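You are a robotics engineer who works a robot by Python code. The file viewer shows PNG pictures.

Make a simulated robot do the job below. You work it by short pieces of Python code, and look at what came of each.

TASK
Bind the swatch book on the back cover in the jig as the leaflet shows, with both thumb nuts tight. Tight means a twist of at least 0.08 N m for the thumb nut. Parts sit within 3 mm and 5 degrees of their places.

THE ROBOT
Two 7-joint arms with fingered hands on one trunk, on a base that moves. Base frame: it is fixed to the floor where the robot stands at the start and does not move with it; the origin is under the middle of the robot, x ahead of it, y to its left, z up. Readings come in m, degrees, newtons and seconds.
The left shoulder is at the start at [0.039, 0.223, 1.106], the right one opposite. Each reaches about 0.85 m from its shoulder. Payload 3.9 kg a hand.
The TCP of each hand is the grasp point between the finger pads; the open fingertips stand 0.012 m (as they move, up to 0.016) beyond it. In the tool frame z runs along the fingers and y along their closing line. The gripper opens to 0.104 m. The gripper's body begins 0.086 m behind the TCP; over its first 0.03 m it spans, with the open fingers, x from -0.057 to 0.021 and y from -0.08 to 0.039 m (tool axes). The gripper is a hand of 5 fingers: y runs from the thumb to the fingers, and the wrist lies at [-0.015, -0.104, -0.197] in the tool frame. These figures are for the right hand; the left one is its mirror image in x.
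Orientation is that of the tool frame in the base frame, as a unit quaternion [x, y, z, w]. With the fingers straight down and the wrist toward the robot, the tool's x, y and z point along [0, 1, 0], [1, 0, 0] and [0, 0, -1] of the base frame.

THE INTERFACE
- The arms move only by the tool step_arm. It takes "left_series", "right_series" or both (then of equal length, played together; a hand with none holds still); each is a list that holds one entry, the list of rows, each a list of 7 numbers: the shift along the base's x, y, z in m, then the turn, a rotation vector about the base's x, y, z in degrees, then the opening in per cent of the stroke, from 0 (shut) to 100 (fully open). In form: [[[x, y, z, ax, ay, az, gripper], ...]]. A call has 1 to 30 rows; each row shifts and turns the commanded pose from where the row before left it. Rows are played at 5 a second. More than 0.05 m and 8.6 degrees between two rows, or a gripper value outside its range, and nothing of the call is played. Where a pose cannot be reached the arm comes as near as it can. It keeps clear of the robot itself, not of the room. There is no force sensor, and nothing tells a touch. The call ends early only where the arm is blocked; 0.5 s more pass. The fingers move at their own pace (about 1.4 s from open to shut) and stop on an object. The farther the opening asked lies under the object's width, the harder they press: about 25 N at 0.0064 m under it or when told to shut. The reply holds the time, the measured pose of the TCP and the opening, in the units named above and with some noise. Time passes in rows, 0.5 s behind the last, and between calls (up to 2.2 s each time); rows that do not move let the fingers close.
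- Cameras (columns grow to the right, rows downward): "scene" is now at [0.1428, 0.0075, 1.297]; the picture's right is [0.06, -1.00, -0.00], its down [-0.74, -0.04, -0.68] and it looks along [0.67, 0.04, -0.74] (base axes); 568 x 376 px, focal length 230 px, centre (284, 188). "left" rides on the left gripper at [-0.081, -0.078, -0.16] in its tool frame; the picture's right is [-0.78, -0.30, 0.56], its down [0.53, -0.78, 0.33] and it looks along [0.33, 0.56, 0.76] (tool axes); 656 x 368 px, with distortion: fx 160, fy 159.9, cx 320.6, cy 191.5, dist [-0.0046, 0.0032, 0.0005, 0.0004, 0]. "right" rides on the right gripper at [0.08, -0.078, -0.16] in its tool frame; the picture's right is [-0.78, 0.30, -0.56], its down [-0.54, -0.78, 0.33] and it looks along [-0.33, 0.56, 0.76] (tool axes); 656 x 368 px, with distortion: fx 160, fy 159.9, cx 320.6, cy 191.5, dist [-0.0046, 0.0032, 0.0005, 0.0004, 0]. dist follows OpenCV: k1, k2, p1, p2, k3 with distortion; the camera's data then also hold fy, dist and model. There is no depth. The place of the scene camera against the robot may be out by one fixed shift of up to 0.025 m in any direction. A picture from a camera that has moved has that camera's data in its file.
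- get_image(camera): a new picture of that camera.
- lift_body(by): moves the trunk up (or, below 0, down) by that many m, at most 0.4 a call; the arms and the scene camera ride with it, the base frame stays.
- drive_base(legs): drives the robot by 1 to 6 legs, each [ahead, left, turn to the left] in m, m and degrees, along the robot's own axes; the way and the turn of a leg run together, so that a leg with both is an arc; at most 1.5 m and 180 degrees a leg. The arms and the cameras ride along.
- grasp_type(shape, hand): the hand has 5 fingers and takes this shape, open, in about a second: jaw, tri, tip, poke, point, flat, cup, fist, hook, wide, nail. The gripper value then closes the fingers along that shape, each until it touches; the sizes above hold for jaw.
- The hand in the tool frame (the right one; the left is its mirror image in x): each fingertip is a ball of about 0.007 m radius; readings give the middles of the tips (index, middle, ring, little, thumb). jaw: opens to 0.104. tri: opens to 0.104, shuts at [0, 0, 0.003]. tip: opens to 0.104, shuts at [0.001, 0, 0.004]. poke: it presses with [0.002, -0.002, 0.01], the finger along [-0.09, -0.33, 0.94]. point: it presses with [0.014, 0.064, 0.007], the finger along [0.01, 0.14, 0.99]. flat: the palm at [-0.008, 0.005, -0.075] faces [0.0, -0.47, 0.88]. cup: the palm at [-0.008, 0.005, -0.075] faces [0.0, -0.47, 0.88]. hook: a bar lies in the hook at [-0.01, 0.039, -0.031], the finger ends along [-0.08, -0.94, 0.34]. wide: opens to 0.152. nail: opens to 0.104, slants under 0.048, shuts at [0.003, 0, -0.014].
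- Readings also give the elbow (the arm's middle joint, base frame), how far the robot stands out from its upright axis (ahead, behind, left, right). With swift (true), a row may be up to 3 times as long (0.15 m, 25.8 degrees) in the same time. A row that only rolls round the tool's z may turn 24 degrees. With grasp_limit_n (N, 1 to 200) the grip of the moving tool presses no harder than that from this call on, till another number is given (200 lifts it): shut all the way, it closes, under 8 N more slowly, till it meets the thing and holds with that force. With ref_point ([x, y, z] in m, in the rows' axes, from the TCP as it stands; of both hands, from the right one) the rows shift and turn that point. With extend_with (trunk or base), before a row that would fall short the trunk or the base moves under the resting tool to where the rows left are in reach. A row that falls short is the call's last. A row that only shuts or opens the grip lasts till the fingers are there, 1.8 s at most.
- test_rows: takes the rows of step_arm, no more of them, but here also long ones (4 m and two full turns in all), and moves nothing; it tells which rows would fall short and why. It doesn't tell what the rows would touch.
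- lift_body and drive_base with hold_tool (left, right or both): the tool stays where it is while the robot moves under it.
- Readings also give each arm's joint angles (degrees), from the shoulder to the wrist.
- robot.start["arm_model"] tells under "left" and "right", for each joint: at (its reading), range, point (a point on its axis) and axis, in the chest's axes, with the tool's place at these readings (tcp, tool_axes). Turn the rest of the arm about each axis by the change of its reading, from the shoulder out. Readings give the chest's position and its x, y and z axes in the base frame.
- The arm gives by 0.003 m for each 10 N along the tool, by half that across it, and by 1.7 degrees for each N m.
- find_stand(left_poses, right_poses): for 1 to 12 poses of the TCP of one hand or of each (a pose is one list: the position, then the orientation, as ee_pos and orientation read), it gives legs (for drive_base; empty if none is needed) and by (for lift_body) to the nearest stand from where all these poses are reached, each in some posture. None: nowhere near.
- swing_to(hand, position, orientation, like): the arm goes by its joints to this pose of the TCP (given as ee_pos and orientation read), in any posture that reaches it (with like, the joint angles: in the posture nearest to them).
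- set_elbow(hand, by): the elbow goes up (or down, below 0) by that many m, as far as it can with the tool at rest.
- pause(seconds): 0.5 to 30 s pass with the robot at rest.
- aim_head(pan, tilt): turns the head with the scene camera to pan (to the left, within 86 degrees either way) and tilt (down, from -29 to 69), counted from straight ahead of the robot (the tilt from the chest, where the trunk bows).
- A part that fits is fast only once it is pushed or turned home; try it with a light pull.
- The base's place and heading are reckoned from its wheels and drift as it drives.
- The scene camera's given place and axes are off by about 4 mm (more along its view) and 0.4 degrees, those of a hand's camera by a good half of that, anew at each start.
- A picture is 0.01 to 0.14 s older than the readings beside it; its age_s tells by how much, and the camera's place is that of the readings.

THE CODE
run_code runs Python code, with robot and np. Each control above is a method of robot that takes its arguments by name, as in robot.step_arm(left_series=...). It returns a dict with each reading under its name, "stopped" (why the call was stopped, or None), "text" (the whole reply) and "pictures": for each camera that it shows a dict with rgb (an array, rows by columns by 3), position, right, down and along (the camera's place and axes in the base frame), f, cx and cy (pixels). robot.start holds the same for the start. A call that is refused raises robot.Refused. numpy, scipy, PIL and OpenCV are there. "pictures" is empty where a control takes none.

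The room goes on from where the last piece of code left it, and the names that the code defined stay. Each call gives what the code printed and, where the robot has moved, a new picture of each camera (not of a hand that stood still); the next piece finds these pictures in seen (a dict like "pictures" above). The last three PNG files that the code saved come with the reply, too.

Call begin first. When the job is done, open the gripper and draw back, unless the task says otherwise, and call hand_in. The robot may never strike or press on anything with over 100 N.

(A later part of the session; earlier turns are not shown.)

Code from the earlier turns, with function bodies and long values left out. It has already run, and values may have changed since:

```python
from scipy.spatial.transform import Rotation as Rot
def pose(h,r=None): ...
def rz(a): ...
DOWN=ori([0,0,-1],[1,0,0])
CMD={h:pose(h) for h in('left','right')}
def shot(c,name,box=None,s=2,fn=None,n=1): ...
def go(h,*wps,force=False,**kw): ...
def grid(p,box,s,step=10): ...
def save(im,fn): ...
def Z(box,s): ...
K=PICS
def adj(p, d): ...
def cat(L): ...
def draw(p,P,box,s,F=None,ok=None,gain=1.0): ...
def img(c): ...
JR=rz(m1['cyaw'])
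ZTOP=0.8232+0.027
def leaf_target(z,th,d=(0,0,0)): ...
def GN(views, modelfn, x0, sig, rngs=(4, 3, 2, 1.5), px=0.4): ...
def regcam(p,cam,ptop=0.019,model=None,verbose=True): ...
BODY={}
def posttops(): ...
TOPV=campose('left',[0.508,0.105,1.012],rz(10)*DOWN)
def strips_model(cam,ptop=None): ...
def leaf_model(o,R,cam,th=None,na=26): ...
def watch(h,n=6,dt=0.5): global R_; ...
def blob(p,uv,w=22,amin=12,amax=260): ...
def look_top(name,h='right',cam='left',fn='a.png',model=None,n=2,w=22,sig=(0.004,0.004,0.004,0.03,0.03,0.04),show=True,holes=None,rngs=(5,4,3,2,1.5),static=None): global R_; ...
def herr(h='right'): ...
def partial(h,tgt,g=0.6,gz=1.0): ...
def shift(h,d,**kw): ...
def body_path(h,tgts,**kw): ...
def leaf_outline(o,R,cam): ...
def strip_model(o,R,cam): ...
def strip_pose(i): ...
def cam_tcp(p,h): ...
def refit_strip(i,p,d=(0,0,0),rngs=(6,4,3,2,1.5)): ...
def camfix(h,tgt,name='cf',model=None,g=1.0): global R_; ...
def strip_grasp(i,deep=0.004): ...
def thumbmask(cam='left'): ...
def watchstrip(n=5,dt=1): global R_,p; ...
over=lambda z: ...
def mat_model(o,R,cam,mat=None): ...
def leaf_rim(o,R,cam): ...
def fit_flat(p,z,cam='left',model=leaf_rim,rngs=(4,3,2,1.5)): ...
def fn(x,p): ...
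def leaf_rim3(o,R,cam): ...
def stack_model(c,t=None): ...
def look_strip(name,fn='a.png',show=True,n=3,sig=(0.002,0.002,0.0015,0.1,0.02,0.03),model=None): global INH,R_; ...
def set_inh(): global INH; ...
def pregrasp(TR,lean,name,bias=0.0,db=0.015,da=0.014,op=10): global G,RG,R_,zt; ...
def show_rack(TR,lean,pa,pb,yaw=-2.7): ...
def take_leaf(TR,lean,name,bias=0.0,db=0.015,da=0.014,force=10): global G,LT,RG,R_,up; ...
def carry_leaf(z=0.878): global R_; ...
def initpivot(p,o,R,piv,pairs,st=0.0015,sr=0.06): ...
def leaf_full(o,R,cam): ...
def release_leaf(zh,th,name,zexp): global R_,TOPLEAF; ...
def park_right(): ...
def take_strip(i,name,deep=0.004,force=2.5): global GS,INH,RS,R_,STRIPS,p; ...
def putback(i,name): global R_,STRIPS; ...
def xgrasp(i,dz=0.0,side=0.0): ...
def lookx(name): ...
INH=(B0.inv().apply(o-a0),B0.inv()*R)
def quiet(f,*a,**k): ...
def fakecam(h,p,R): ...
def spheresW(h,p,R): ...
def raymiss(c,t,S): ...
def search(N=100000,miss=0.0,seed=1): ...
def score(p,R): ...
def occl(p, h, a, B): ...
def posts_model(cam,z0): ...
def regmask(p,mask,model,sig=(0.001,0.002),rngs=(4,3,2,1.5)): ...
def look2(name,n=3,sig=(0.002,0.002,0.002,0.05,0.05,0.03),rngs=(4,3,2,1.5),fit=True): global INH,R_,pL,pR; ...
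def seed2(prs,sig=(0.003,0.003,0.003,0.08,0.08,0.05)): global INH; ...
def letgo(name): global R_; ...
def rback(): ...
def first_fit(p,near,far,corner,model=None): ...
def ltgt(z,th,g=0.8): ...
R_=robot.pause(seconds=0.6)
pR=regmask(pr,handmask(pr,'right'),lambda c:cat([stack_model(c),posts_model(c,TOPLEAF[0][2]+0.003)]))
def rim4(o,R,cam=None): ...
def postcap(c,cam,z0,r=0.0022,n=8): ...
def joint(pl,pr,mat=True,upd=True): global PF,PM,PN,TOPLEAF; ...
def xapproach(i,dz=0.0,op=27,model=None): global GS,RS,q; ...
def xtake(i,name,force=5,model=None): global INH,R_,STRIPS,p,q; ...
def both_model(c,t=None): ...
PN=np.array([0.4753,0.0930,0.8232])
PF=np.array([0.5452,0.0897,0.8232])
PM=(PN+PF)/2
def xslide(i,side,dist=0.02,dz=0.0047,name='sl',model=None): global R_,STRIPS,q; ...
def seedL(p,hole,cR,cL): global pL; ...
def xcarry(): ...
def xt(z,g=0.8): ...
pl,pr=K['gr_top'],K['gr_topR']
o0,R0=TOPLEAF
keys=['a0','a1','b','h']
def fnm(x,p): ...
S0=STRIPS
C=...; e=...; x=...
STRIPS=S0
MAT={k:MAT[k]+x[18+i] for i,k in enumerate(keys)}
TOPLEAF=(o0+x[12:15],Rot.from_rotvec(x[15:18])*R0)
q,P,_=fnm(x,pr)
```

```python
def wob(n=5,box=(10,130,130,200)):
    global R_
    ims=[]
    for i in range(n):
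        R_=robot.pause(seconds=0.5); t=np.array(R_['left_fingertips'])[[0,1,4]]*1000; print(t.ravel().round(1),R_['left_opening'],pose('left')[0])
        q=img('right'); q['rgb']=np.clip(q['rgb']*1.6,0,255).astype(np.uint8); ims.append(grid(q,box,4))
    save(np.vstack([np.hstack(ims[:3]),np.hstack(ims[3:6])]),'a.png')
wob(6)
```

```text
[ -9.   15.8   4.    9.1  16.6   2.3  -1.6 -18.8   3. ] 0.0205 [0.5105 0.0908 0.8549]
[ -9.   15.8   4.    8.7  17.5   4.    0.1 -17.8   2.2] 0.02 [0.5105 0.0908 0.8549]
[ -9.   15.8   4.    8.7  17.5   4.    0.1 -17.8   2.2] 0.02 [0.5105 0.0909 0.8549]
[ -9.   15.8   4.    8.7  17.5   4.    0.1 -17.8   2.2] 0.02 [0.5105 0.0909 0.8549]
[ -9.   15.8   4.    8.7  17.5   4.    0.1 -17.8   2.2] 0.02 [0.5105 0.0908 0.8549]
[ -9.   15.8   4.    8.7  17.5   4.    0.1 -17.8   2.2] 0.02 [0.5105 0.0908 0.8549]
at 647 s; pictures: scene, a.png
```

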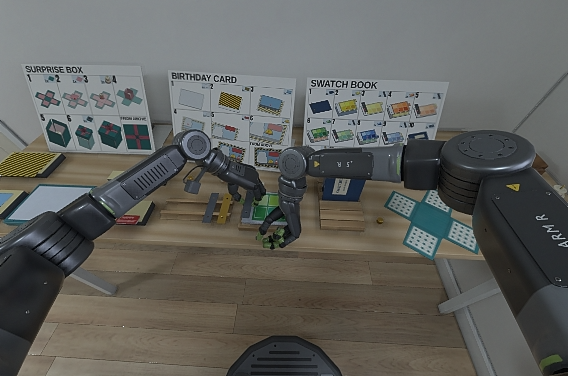

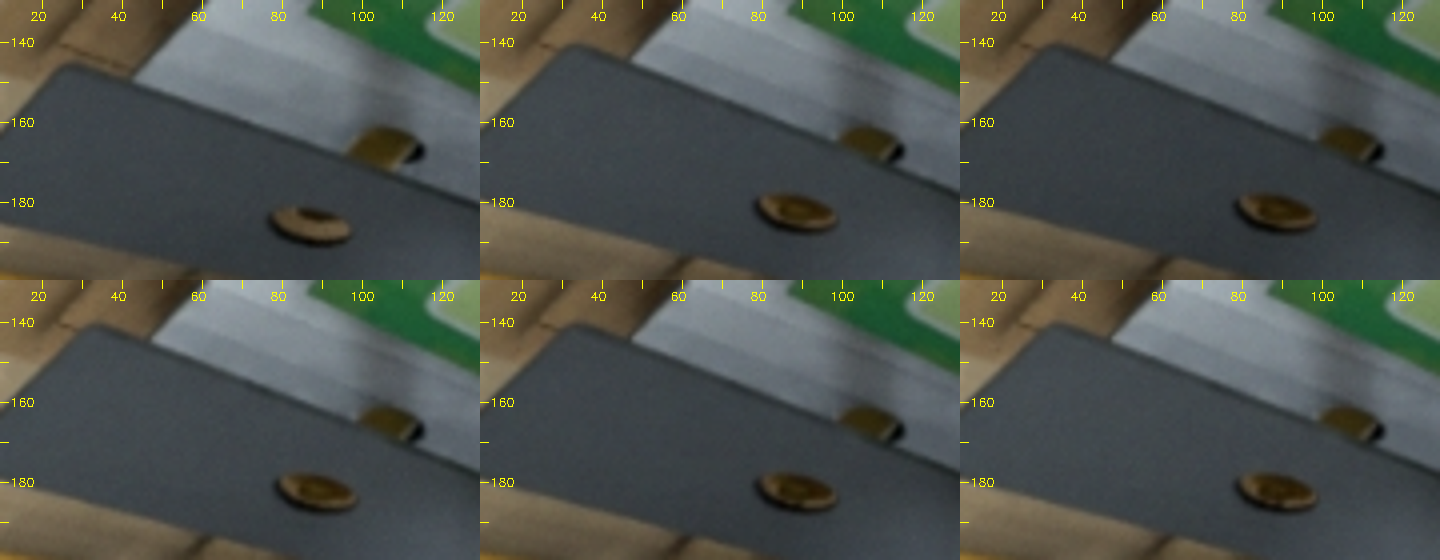

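```python
look2('x2j',fit=False)
seed2([(pR,(0,0.035,-0.0005),(88.7,182.5)),(pR,(0.012,-0.055,0),(244.6,225.3)),(pR,(0.012,0.055,0),(34,140.3)),(pL,(0,-0.035,-0.0005),(349.2,210.2)),(pL,(-0.012,-0.055,0),(369.6,211.5)),(pL,(0.012,-0.055,0),(361,193.3))])
look2('x2k',rngs=(2,1.5))
save(draw(pL,pL['static'],(270,120,470,368),4,gain=1.4),'c.png'); print(cam_tcp(pL,'left')[0],pose('left')[0])
```

```text
cam [-1.2  0.8  3.5 -1.6 -1.9 -0.6] n 147 med 0.27
cam [-0.4 -1.2  1.   0.4  2.1 -0.7] n 96 med 0.09
in hand [-1.3 -2.   3.4] [ 5.2 -0.3  2.8] tips z [0.852  0.8524 0.8539]
near hole - post xy mm [-0.4 -0.7] z above top 1.93
far hole - post xy mm [-0.39 -0.54] z above top 3.13
rel flat rotvec [ 4.95 -0.98  0.21]
[ 0.6  0.3  0.7 -0.1 -0.3 -0.2  0.   1.2 -0.9  0.3  0.3 -0.4]
near hole - post xy mm [-0.04  0.85] z above top 3.17
far hole - post xy mm [-0.08  0.27] z above top 0.99
rel flat rotvec [ 6.41  1.76 -0.54]
cam [-1.2  0.7  3.5 -1.8 -1.9 -0.6] n 148 med 0.25
cam [-0.4 -1.2  0.9  0.3  2.2 -0.8] n 96 med 0.09
body n 50 med 0.11 sd mm [0.07 0.17 0.22] deg [0.76 0.28 0.29]
in hand [-0.8 -2.8  3.7] [ 6.  -2.7  3.4] tips z [0.852  0.8524 0.8538]
near hole - post xy mm [0.17 0.47] z above top 3.1
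far hole - post xy mm [0.15 0.02] z above top 1.3
rel flat rotvec [ 5.7   1.46 -0.4 ]
[0.5111 0.0888 0.8561] [0.5105 0.0908 0.8549]
at 648 s; pictures: scene, a.png, b.png, c.png
```

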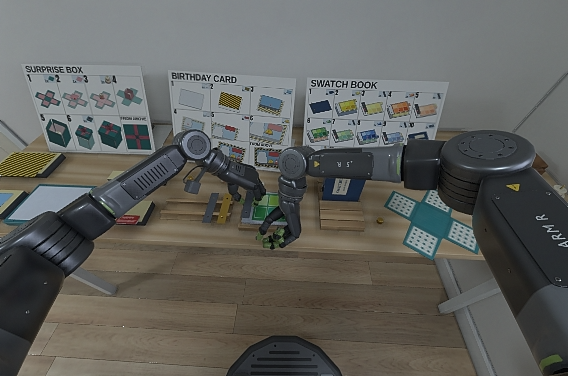

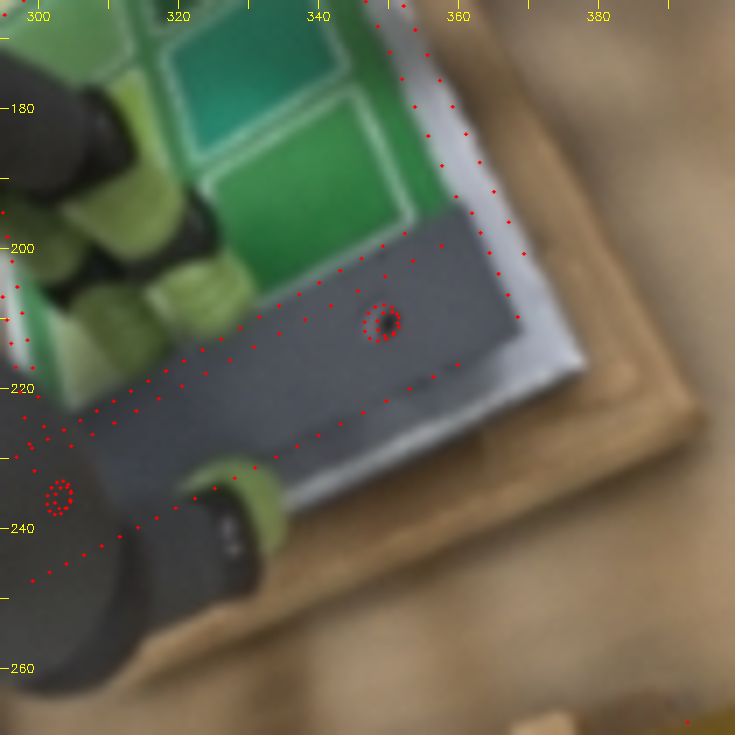

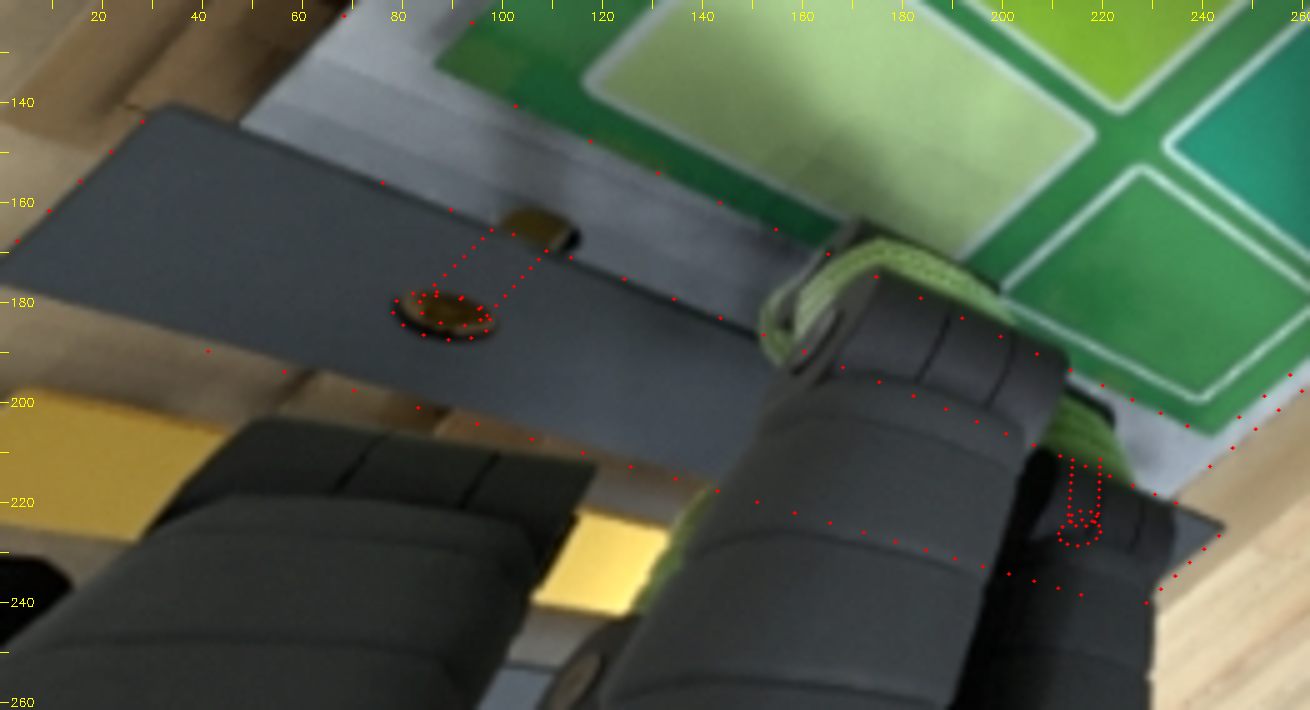

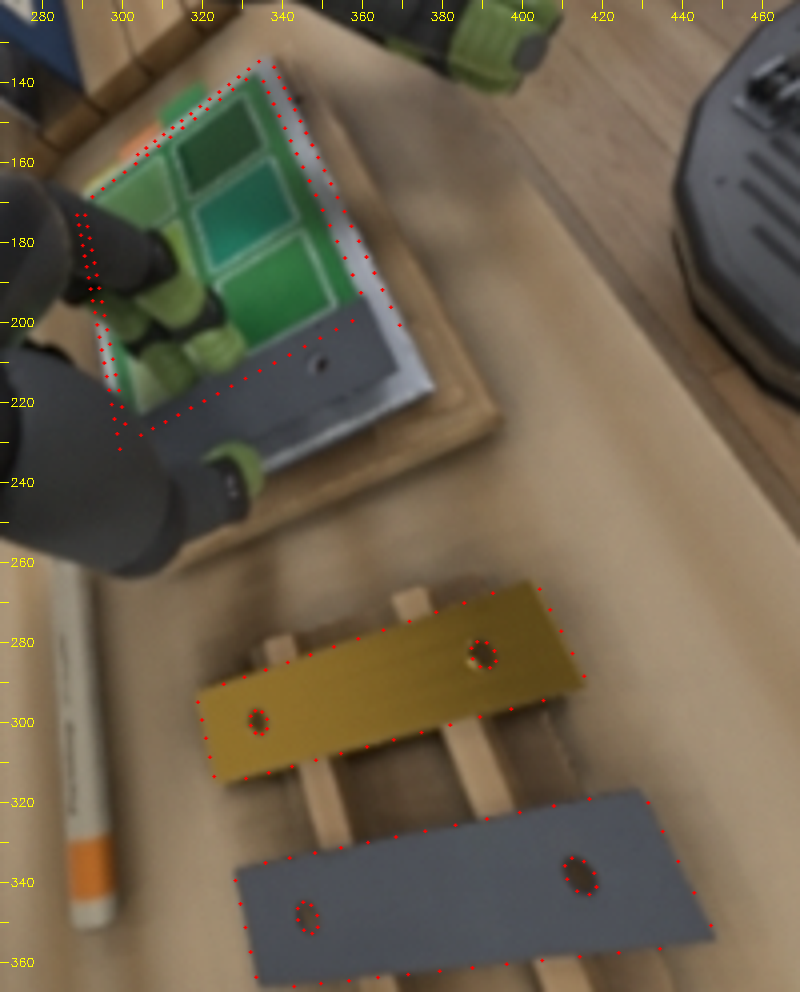

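```python
shift('left',np.array([0,0,-0.0065]),step=0.001,quiet=True); look2('x2l',rngs=(3,2,1.5))
```

```text
cam [-0.2  0.1  1.   0.1 -0.6  1.2] n 139 med 0.25
cam [-0.4 -1.1  1.   0.3  2.  -0.7] n 96 med 0.08
body n 41 med 0.29 sd mm [0.11 0.25 0.32] deg [1.07 0.52 0.42]
in hand [-1.5 -1.9  2.2] [7.3 1.8 5.3] tips z [0.8456 0.846  0.8474]
near hole - post xy mm [-0.7   0.93] z above top -4.47
far hole - post xy mm [-0.97 -2.13] z above top -1.1
rel flat rotvec [ 7.21 -2.91 -2.3 ]
at 650 s; pictures: scene, left, a.png, b.png
```

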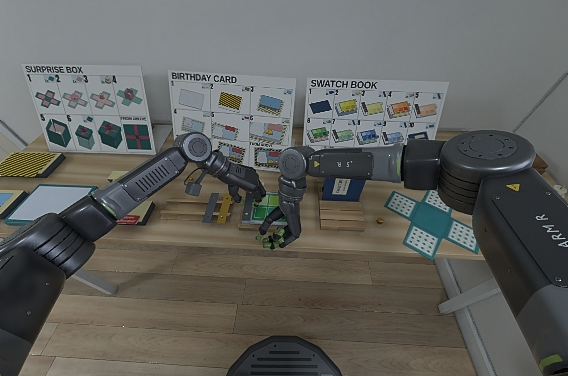

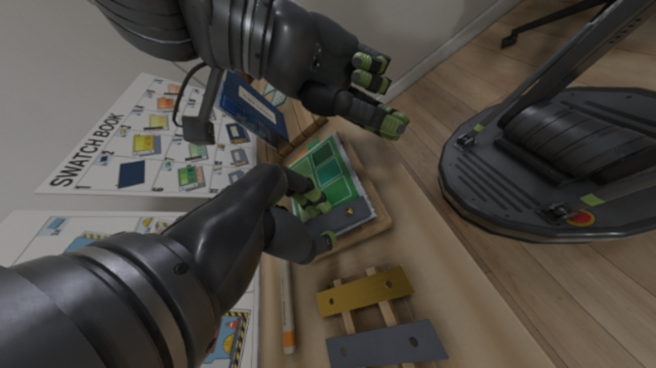

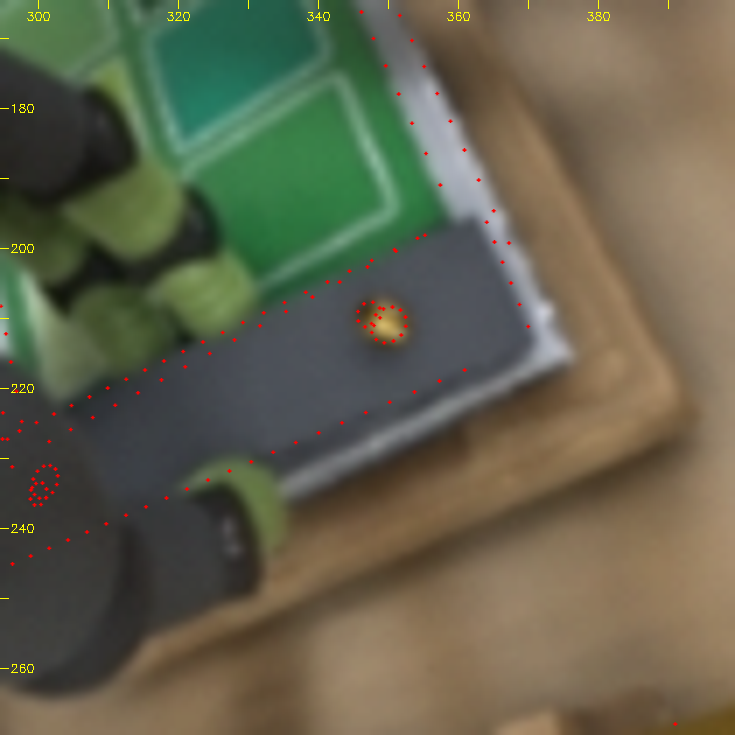

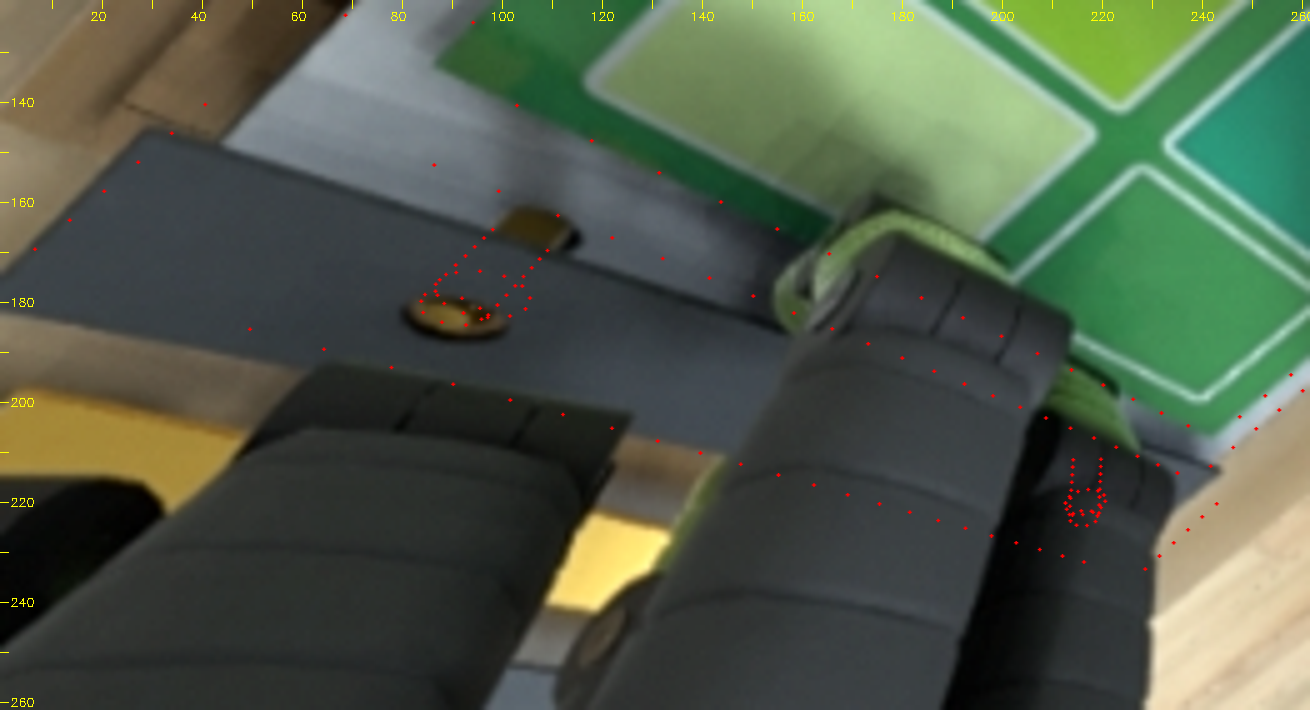

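```python
seed2([(pR,(0,0.035,-0.0005),(90.6,183.1)),(pR,(0.012,-0.055,0),(243.6,213.4)),(pR,(0.012,0.055,0),(29.3,144.7)),(pL,(0,-0.035,-0.0005),(349.3,210.6)),(pL,(-0.012,-0.055,0),(371.3,214.3)),(pL,(0.012,-0.055,0),(362.5,195))],sig=(0.003,0.003,0.003,0.15,0.15,0.1))
look2('x2m',rngs=(2,1.5))
save(np.hstack([draw(pR,np.vstack([posttops(),strip_model(*BODY['left'],pR['position'])[0]]),(70,165,115,200),16,gain=2.2),draw(pR,np.zeros((1,3)),(70,165,115,200),16,gain=2.2)]),'c.png')
```

```text
[ 1.2  0.4  0.4  0.5 -0.8 -0.6  1.   0.8 -0.9 -0.6  1.1  0.5]
near hole - post xy mm [ 0.39 -0.39] z above top -7.48
far hole - post xy mm [-1.06 -3.88] z above top 5.51
rel flat rotvec [  2.69 -10.76  -2.64]
cam [-0.2  0.1  1.1  0.  -0.6  1.2] n 140 med 0.26
cam [-0.3 -1.1  1.   0.4  1.8 -1. ] n 95 med 0.08
body n 53 med 0.14 sd mm [0.05 0.18 0.28] deg [0.93 0.36 0.4 ]
in hand [-1.2 -1.7  1.9] [3.8 7.7 3.3] tips z [0.8456 0.8461 0.8475]
near hole - post xy mm [-0.09 -0.49] z above top -7.74
far hole - post xy mm [-0.97 -1.23] z above top 3.17
rel flat rotvec [ 3.87 -8.98 -0.3 ]
at 651 s; pictures: scene, a.png, b.png, c.png
```

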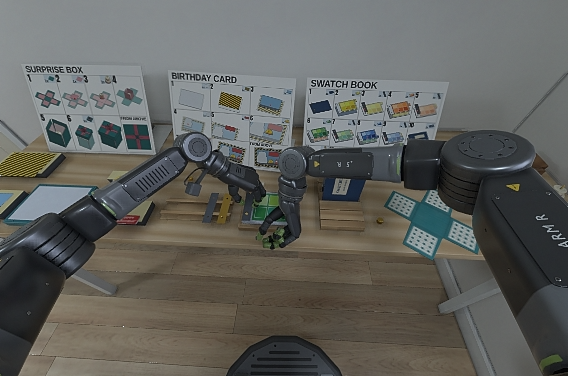

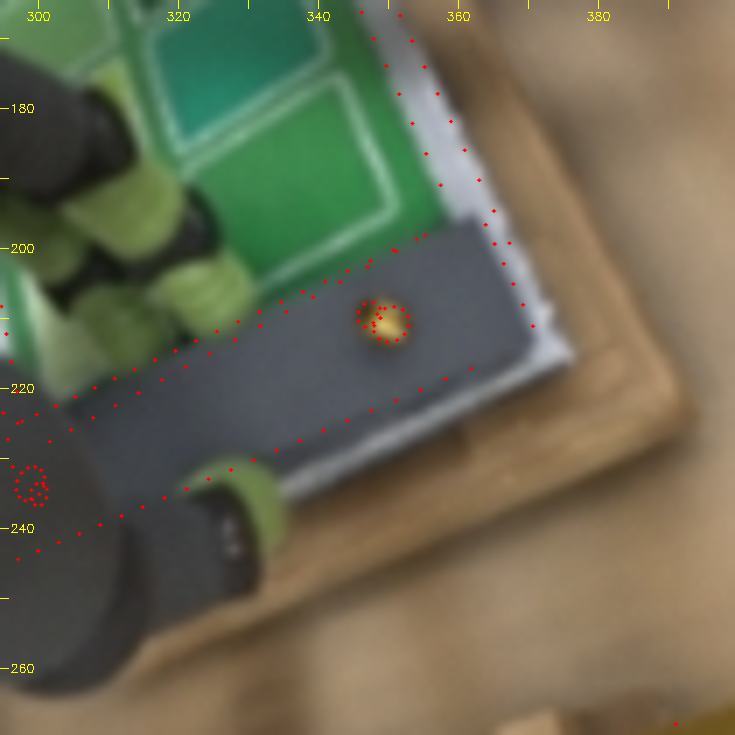

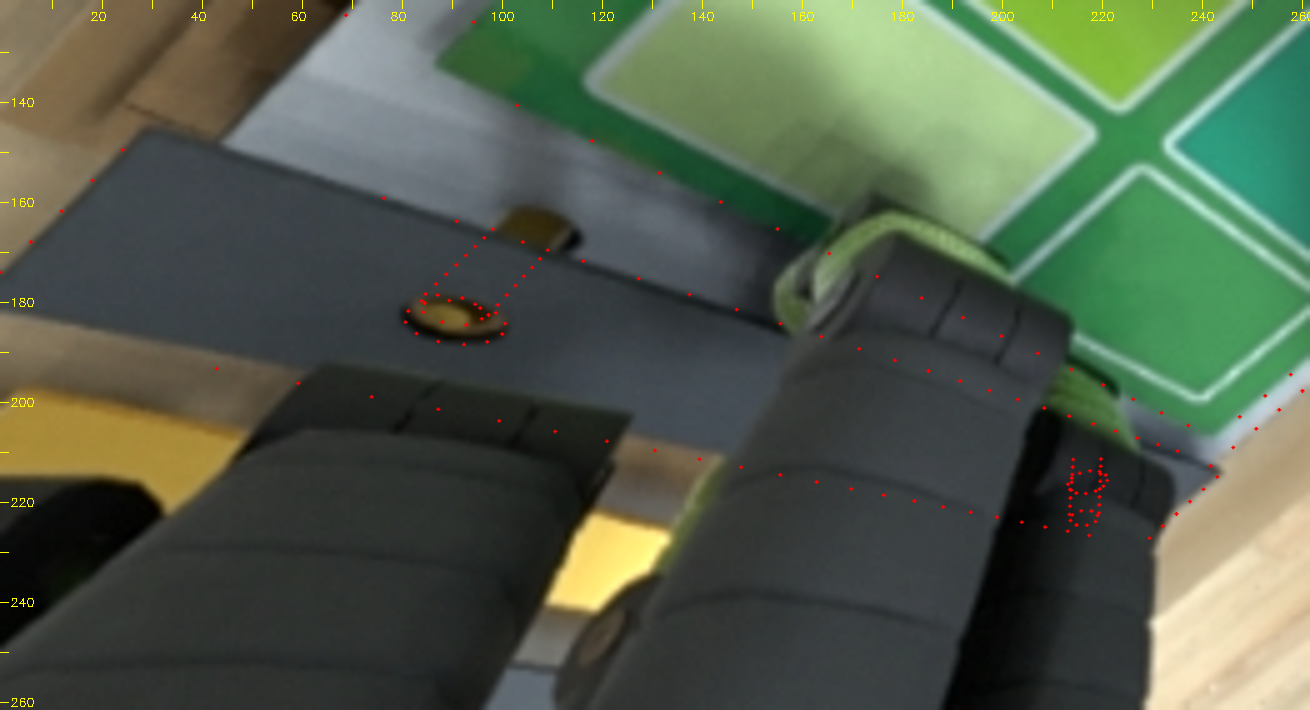

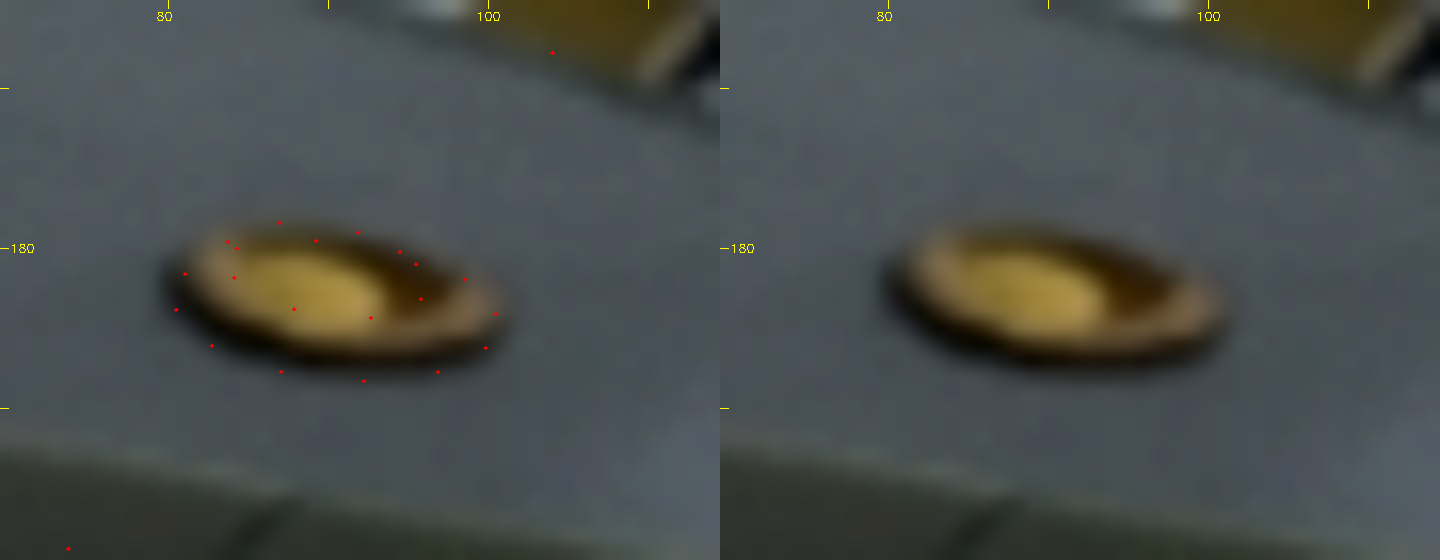

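```python
o,R=BODY['left']
Rn=rz(0.6)*Rot.from_rotvec(JR.apply([0,np.radians(6),0]))*R
on=np.array([PM[0]+0.0001,PM[1]+0.0002,o[2]+0.0015])
body_path('left',[(on,Rn),(on-[0,0,0.003],Rn)],step=0.001,ang=1.5,quiet=True); look2('x2n',rngs=(3,2,1.5))
```

```text
cam [-1.1  0.2  0.3 -1.  -0.8  1.9] n 138 med 0.21
cam [-0.4 -1.1  1.   0.8  1.7 -1.1] n 95 med 0.08
body n 44 med 0.18 sd mm [0.1  0.24 0.21] deg [1.25 0.31 0.32]
in hand [-0.8 -4.   4.1] [-1.   4.3  3.3] tips z [0.845  0.8438 0.846 ]
near hole - post xy mm [0.88 2.54] z above top -5.92
far hole - post xy mm [0.91 2.74] z above top -6.0
rel flat rotvec [-1.4   0.07  0.2 ]
at 653 s; pictures: scene, left, a.png, b.png
```

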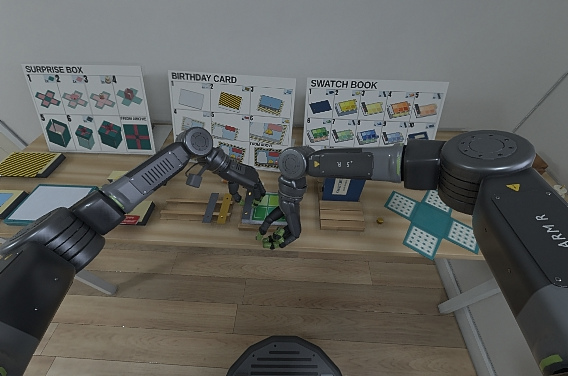

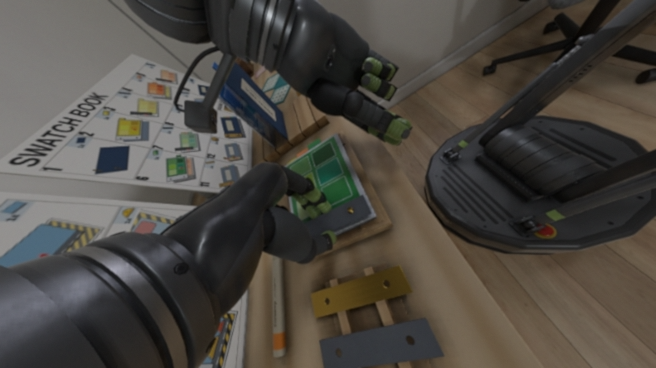

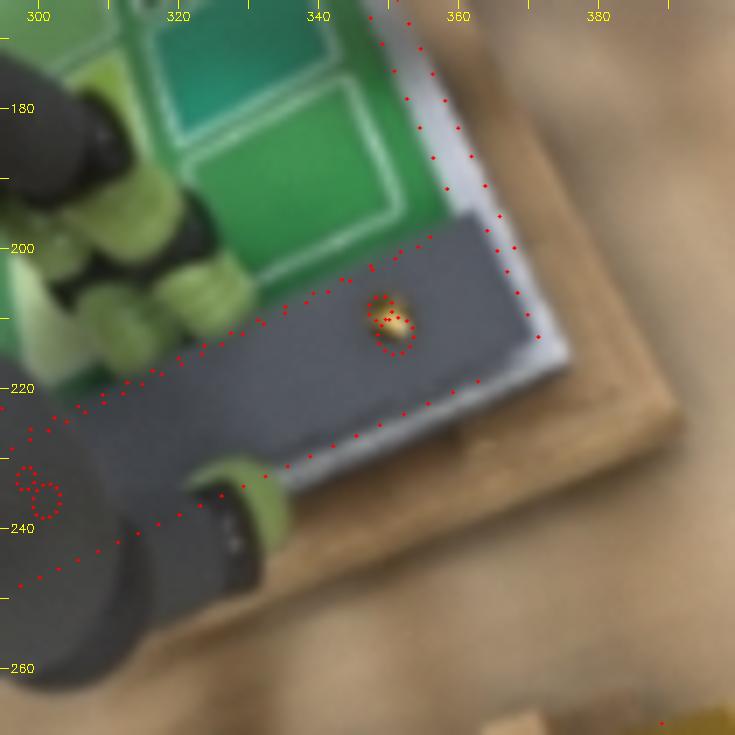

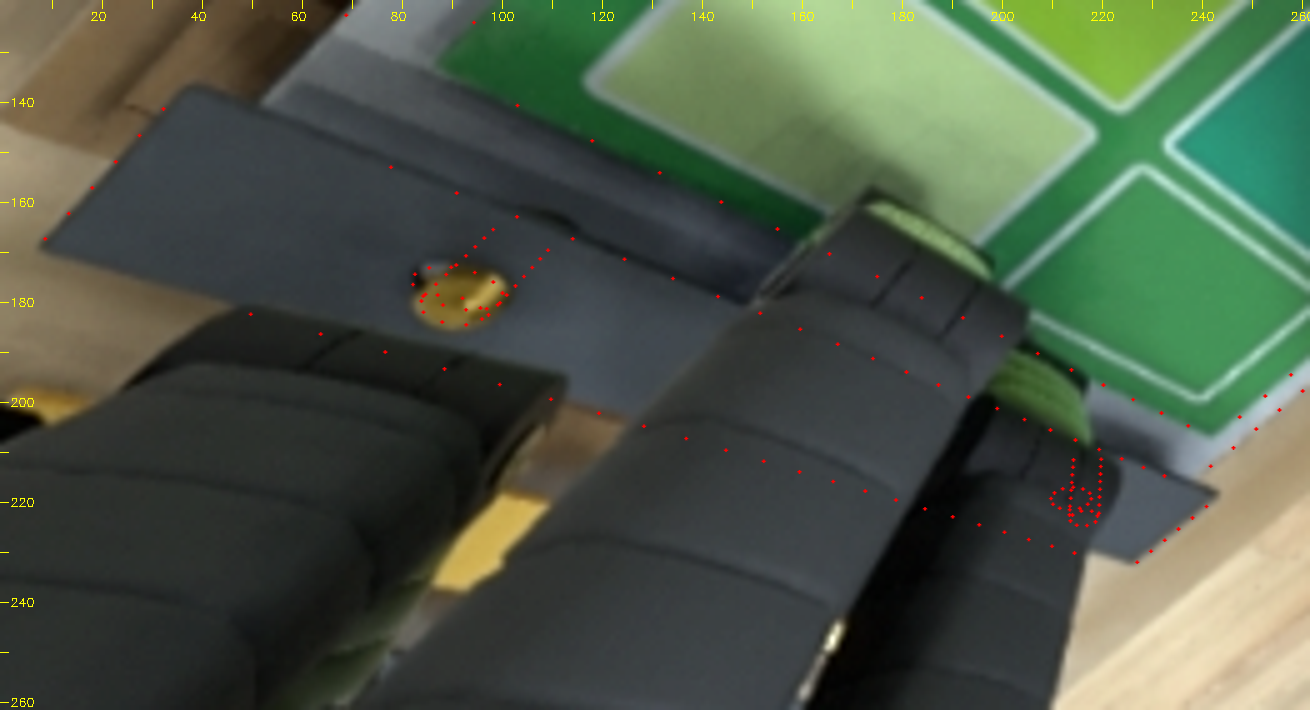

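```python
letgo('x2o')
```

```text
at 659 s; pictures: scene, left, b.png, a.png
```

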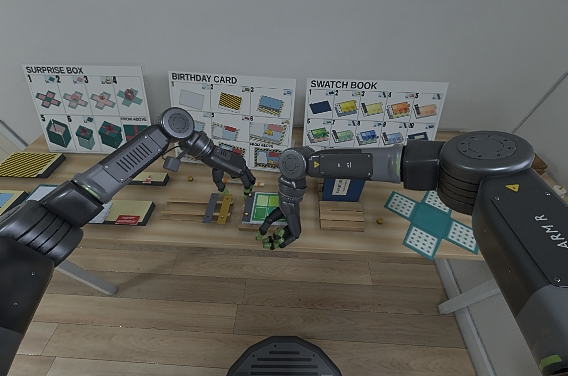

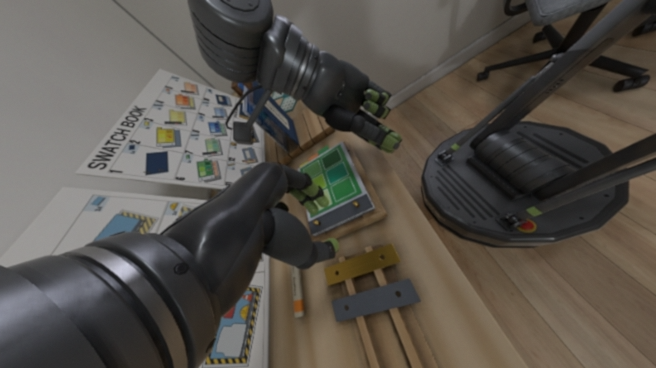

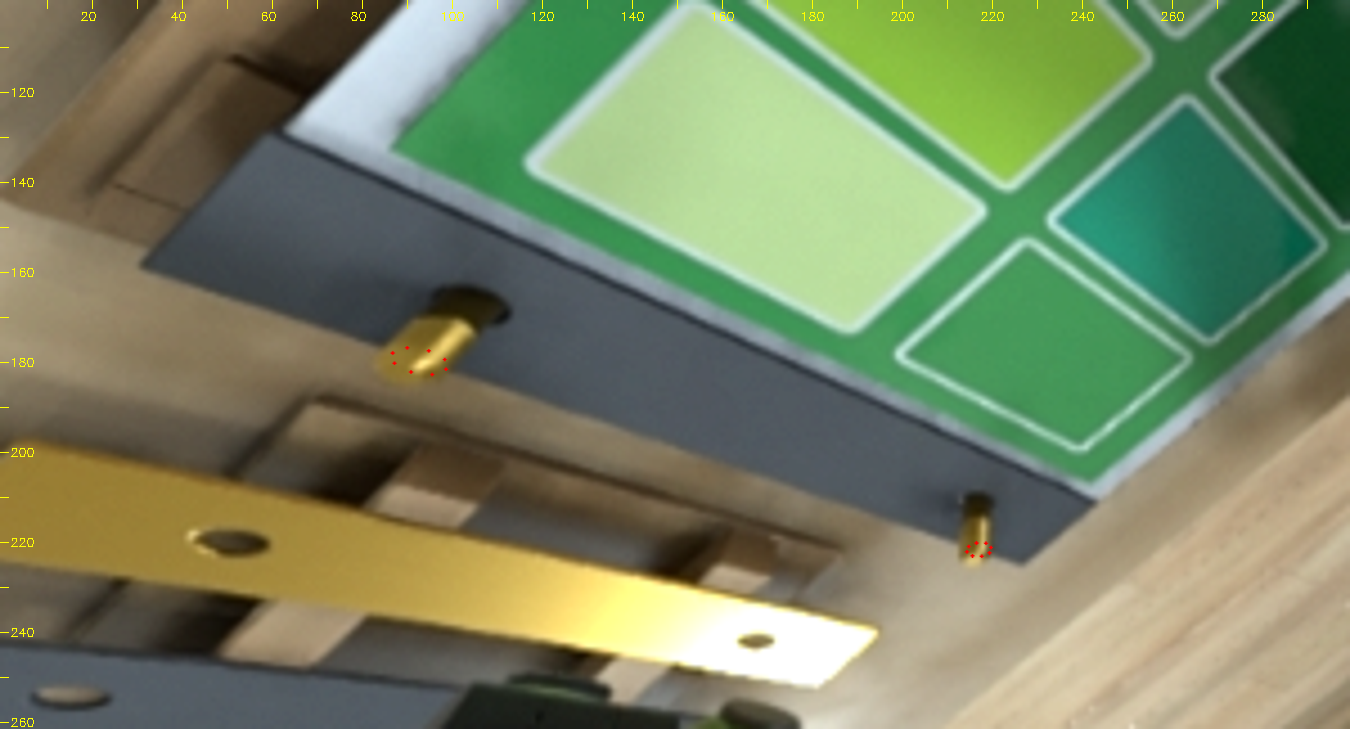

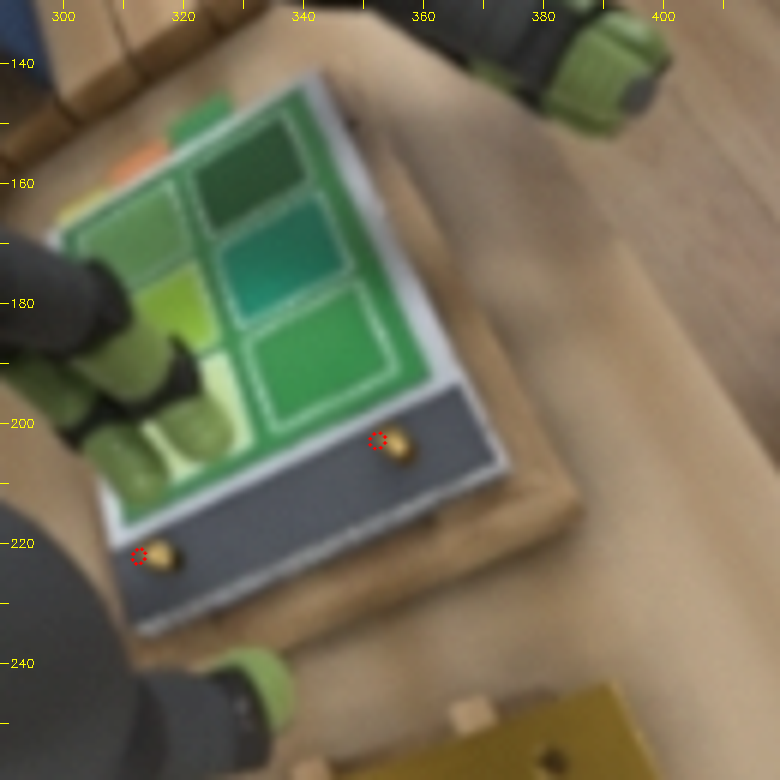

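```python
rback()
go('left',((0.55,0.20,0.895),rz(-40)*DOWN,15),(TOPV[0]+[0,0,0.02],TOPV[1]),TOPV,step=0.03,quiet=True); R_=robot.pause(seconds=0.5)
p=regcam(shot('left','sp3top',n=3),'left',model=strips_model)
save(draw(p,np.vstack([strip_model(*leaf_target(0.8354,0),p['position'])[0],posttops()]),(390,130,656,368),3.6,gain=1.2),'b.png')
TRb=np.array([0.568,-0.239,0.955])
pa,pb=pregrasp(TRb,0,'bl')
```

```text
cam [ 0.  -0.4 -0.2 -0.5 -0.5 -1.1] n 80 med 0.22
right [ 0.5934 -0.2727  1.    ] y [ 0.999 -0.038 -0.004] z [ 0.021  0.638 -0.77 ] op 0.0101 tri [88.4, 60.3, -94.3, 84.3, -70.7, 33.4, -151.7]
   err mm [-3.3  1.7 -1.1] deg [-0.3  0.2  0.5]
right [ 0.565  -0.2444  0.9657] y [ 0.999 -0.044 -0.   ] z [ 0.028  0.637 -0.771] op 0.0101 tri [90.0, 61.7, -102.4, 93.1, -80.1, 24.9, -140.2]
   err mm [-3.1  1.2 -1. ] deg [-0.4  0.   0.2]
at 673 s; pictures: scene, right, left, b.png, a.png
```

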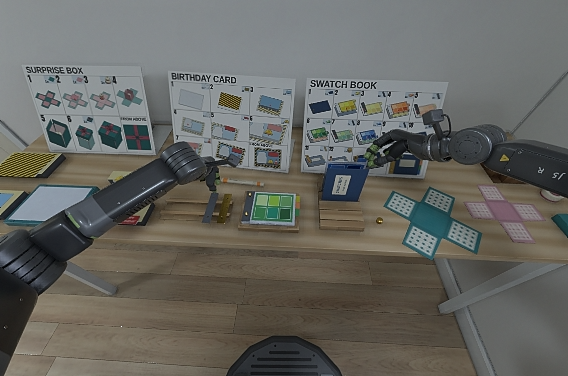

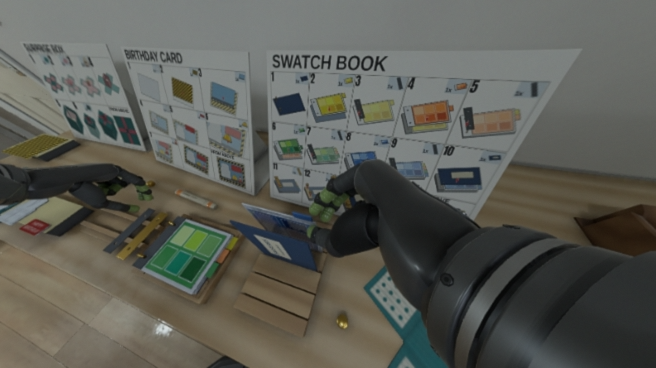

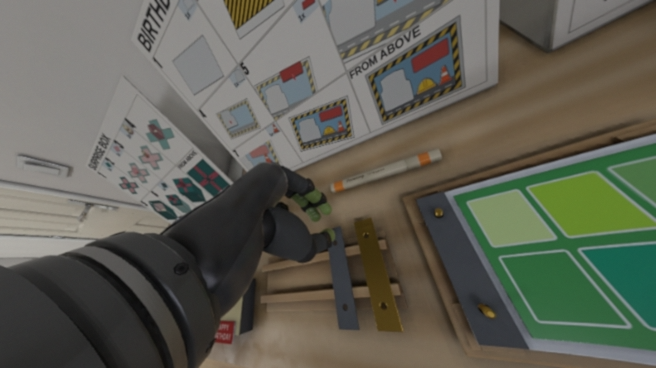

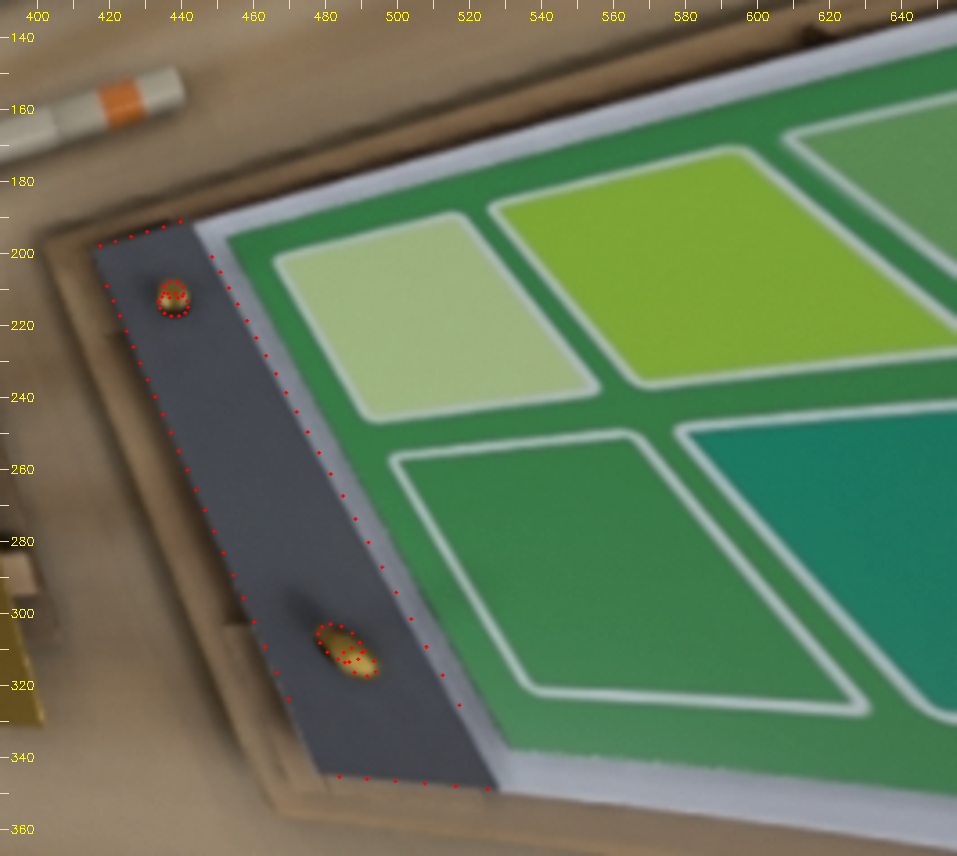

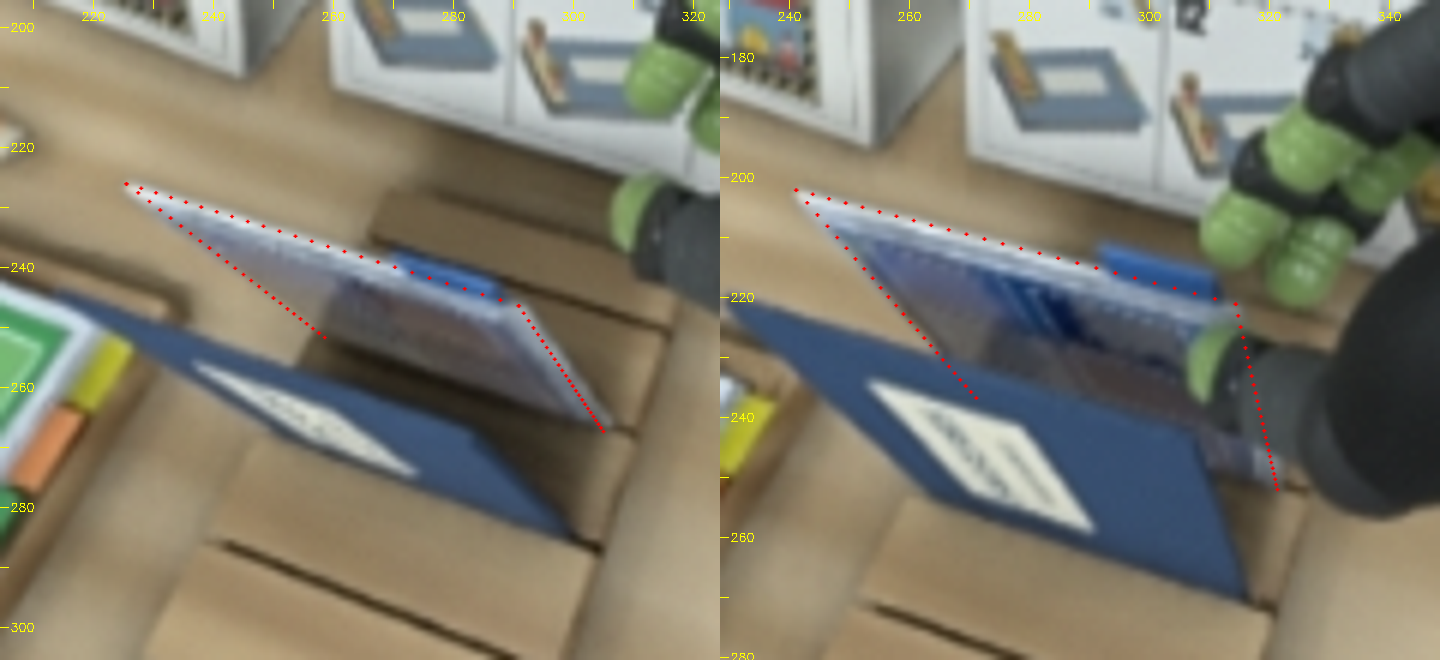

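```python
TRb=np.array([0.5685,-0.239,0.955])
take_leaf(TRb,0,'bl',0.0)
```

```text
right [ 0.5678 -0.2258  0.9446] y [ 0.999 -0.044 -0.   ] z [ 0.028  0.637 -0.771] op 0.0101 tri [88.4, 58.8, -104.2, 92.8, -85.4, 21.4, -134.7]
   err mm [-1.7  0.5  0.9] deg [-0.4  0.   0.2]
right [ 0.5678 -0.2263  0.9445] y [ 0.999 -0.044 -0.   ] z [ 0.028  0.637 -0.771] op 0.0009 tri [88.4, 58.9, -104.2, 92.8, -85.5, 21.4, -134.7]
   err mm [-1.7 -0.   0.8] deg [-0.4  0.   0.2]
[ 8.2  5.8  3.2 -8.5  5.9  3.   0.1 -8.   2.4] 0.0018
[ 8.8  6.4  4.3 -8.5  5.9  3.   0.1 -8.   2.4] 0.0016
right [ 0.5686 -0.2262  0.9691] y [ 0.999 -0.044 -0.   ] z [ 0.028  0.637 -0.771] op 0.002 tri [90.9, 59.8, -103.1, 94.2, -85.4, 24.6, -133.5]
   err mm [-0.9  0.1  0.4] deg [-0.4  0.   0.2]
[ 8.8  6.4  4.3 -8.5  5.9  3.   0.1 -8.   2.4] 0.002
[ 8.8  6.4  4.3 -8.5  5.9  3.   0.1 -8.   2.4] 0.002
[ 8.8  6.4  4.3 -8.5  5.9  3.   0.1 -8.   2.4] 0.002
[ 8.8  6.4  4.3 -8.5  5.9  3.   0.1 -8.   2.4] 0.002
at 681 s; pictures: scene, right, a.png
```

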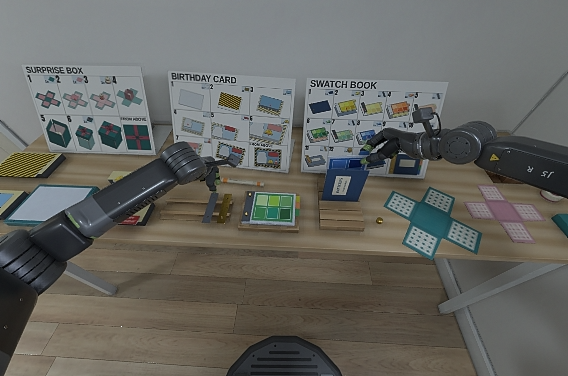

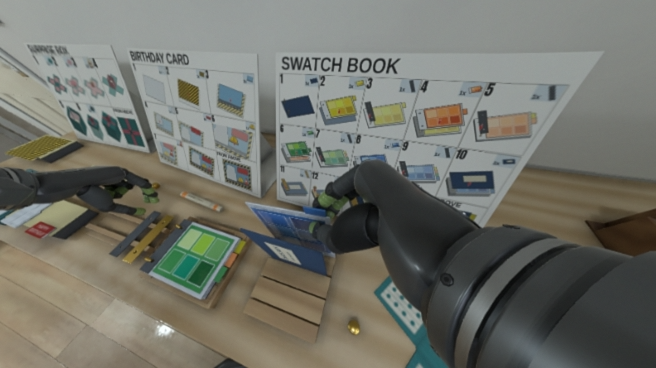

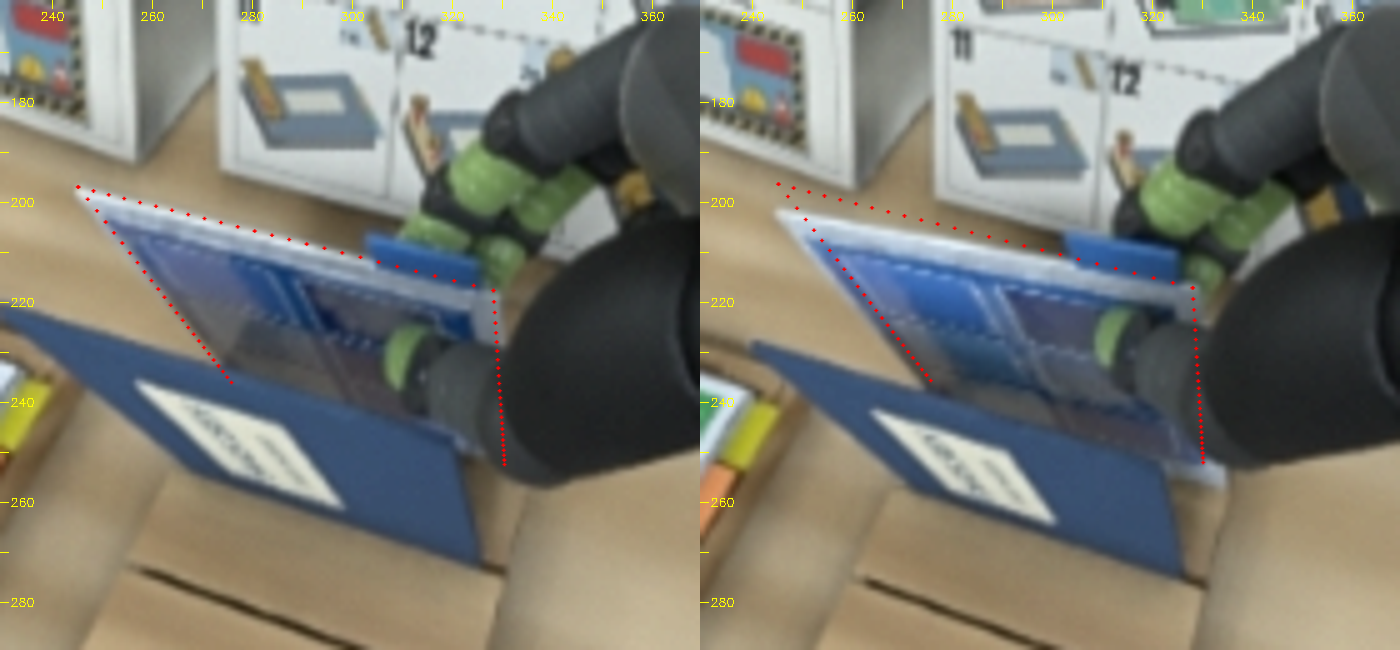

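```python
carry_leaf(0.882)
p=regcam(shot('left','bl_t0',n=2),'left',model=strips_model); o,R=BODY['right']
save(draw(p,np.vstack([leaf_model(o,R,p['position'])[0],posttops()]),(390,130,656,368),4,gain=1.2),'a.png')
```

```text
clear {'rack': (0.019, 0, 10), 'posts': (0.027, 2, 11)}
right [ 0.5692 -0.2257  1.134 ] y [ 0.999 -0.042 -0.001] z [ 0.026  0.636 -0.771] op 0.0012 tri [105.1, 60.0, -94.1, 93.7, -78.4, 45.5, -131.4]
   err mm [-0.3  0.6  0.3] deg [-0.5  0.1  0.3]
right [ 0.4593 -0.0307  0.9008] y [-0.007 -0.177 -0.984] z [ 0.673  0.727 -0.135] op 0.0014 tri [69.8, 41.3, -98.9, 120.2, -155.0, 48.4, 50.3]
   err mm [-2.8  0.7 -2.1] deg [-0.2 -0.   0.4]
[ 7.5  5.3  4.5 -9.5  7.2  3.1 -0.1 -9.   2.5] 0.0016
[ 7.5  5.3  4.5 -9.5  7.2  3.1 -0.1 -9.   2.5] 0.0016
[ 0.2607 -0.4372  1.098 ]
cam [-0.5  0.5  0.3 -0.9 -0.8 -0.6] n 78 med 0.25
at 696 s; pictures: scene, right, a.png
```

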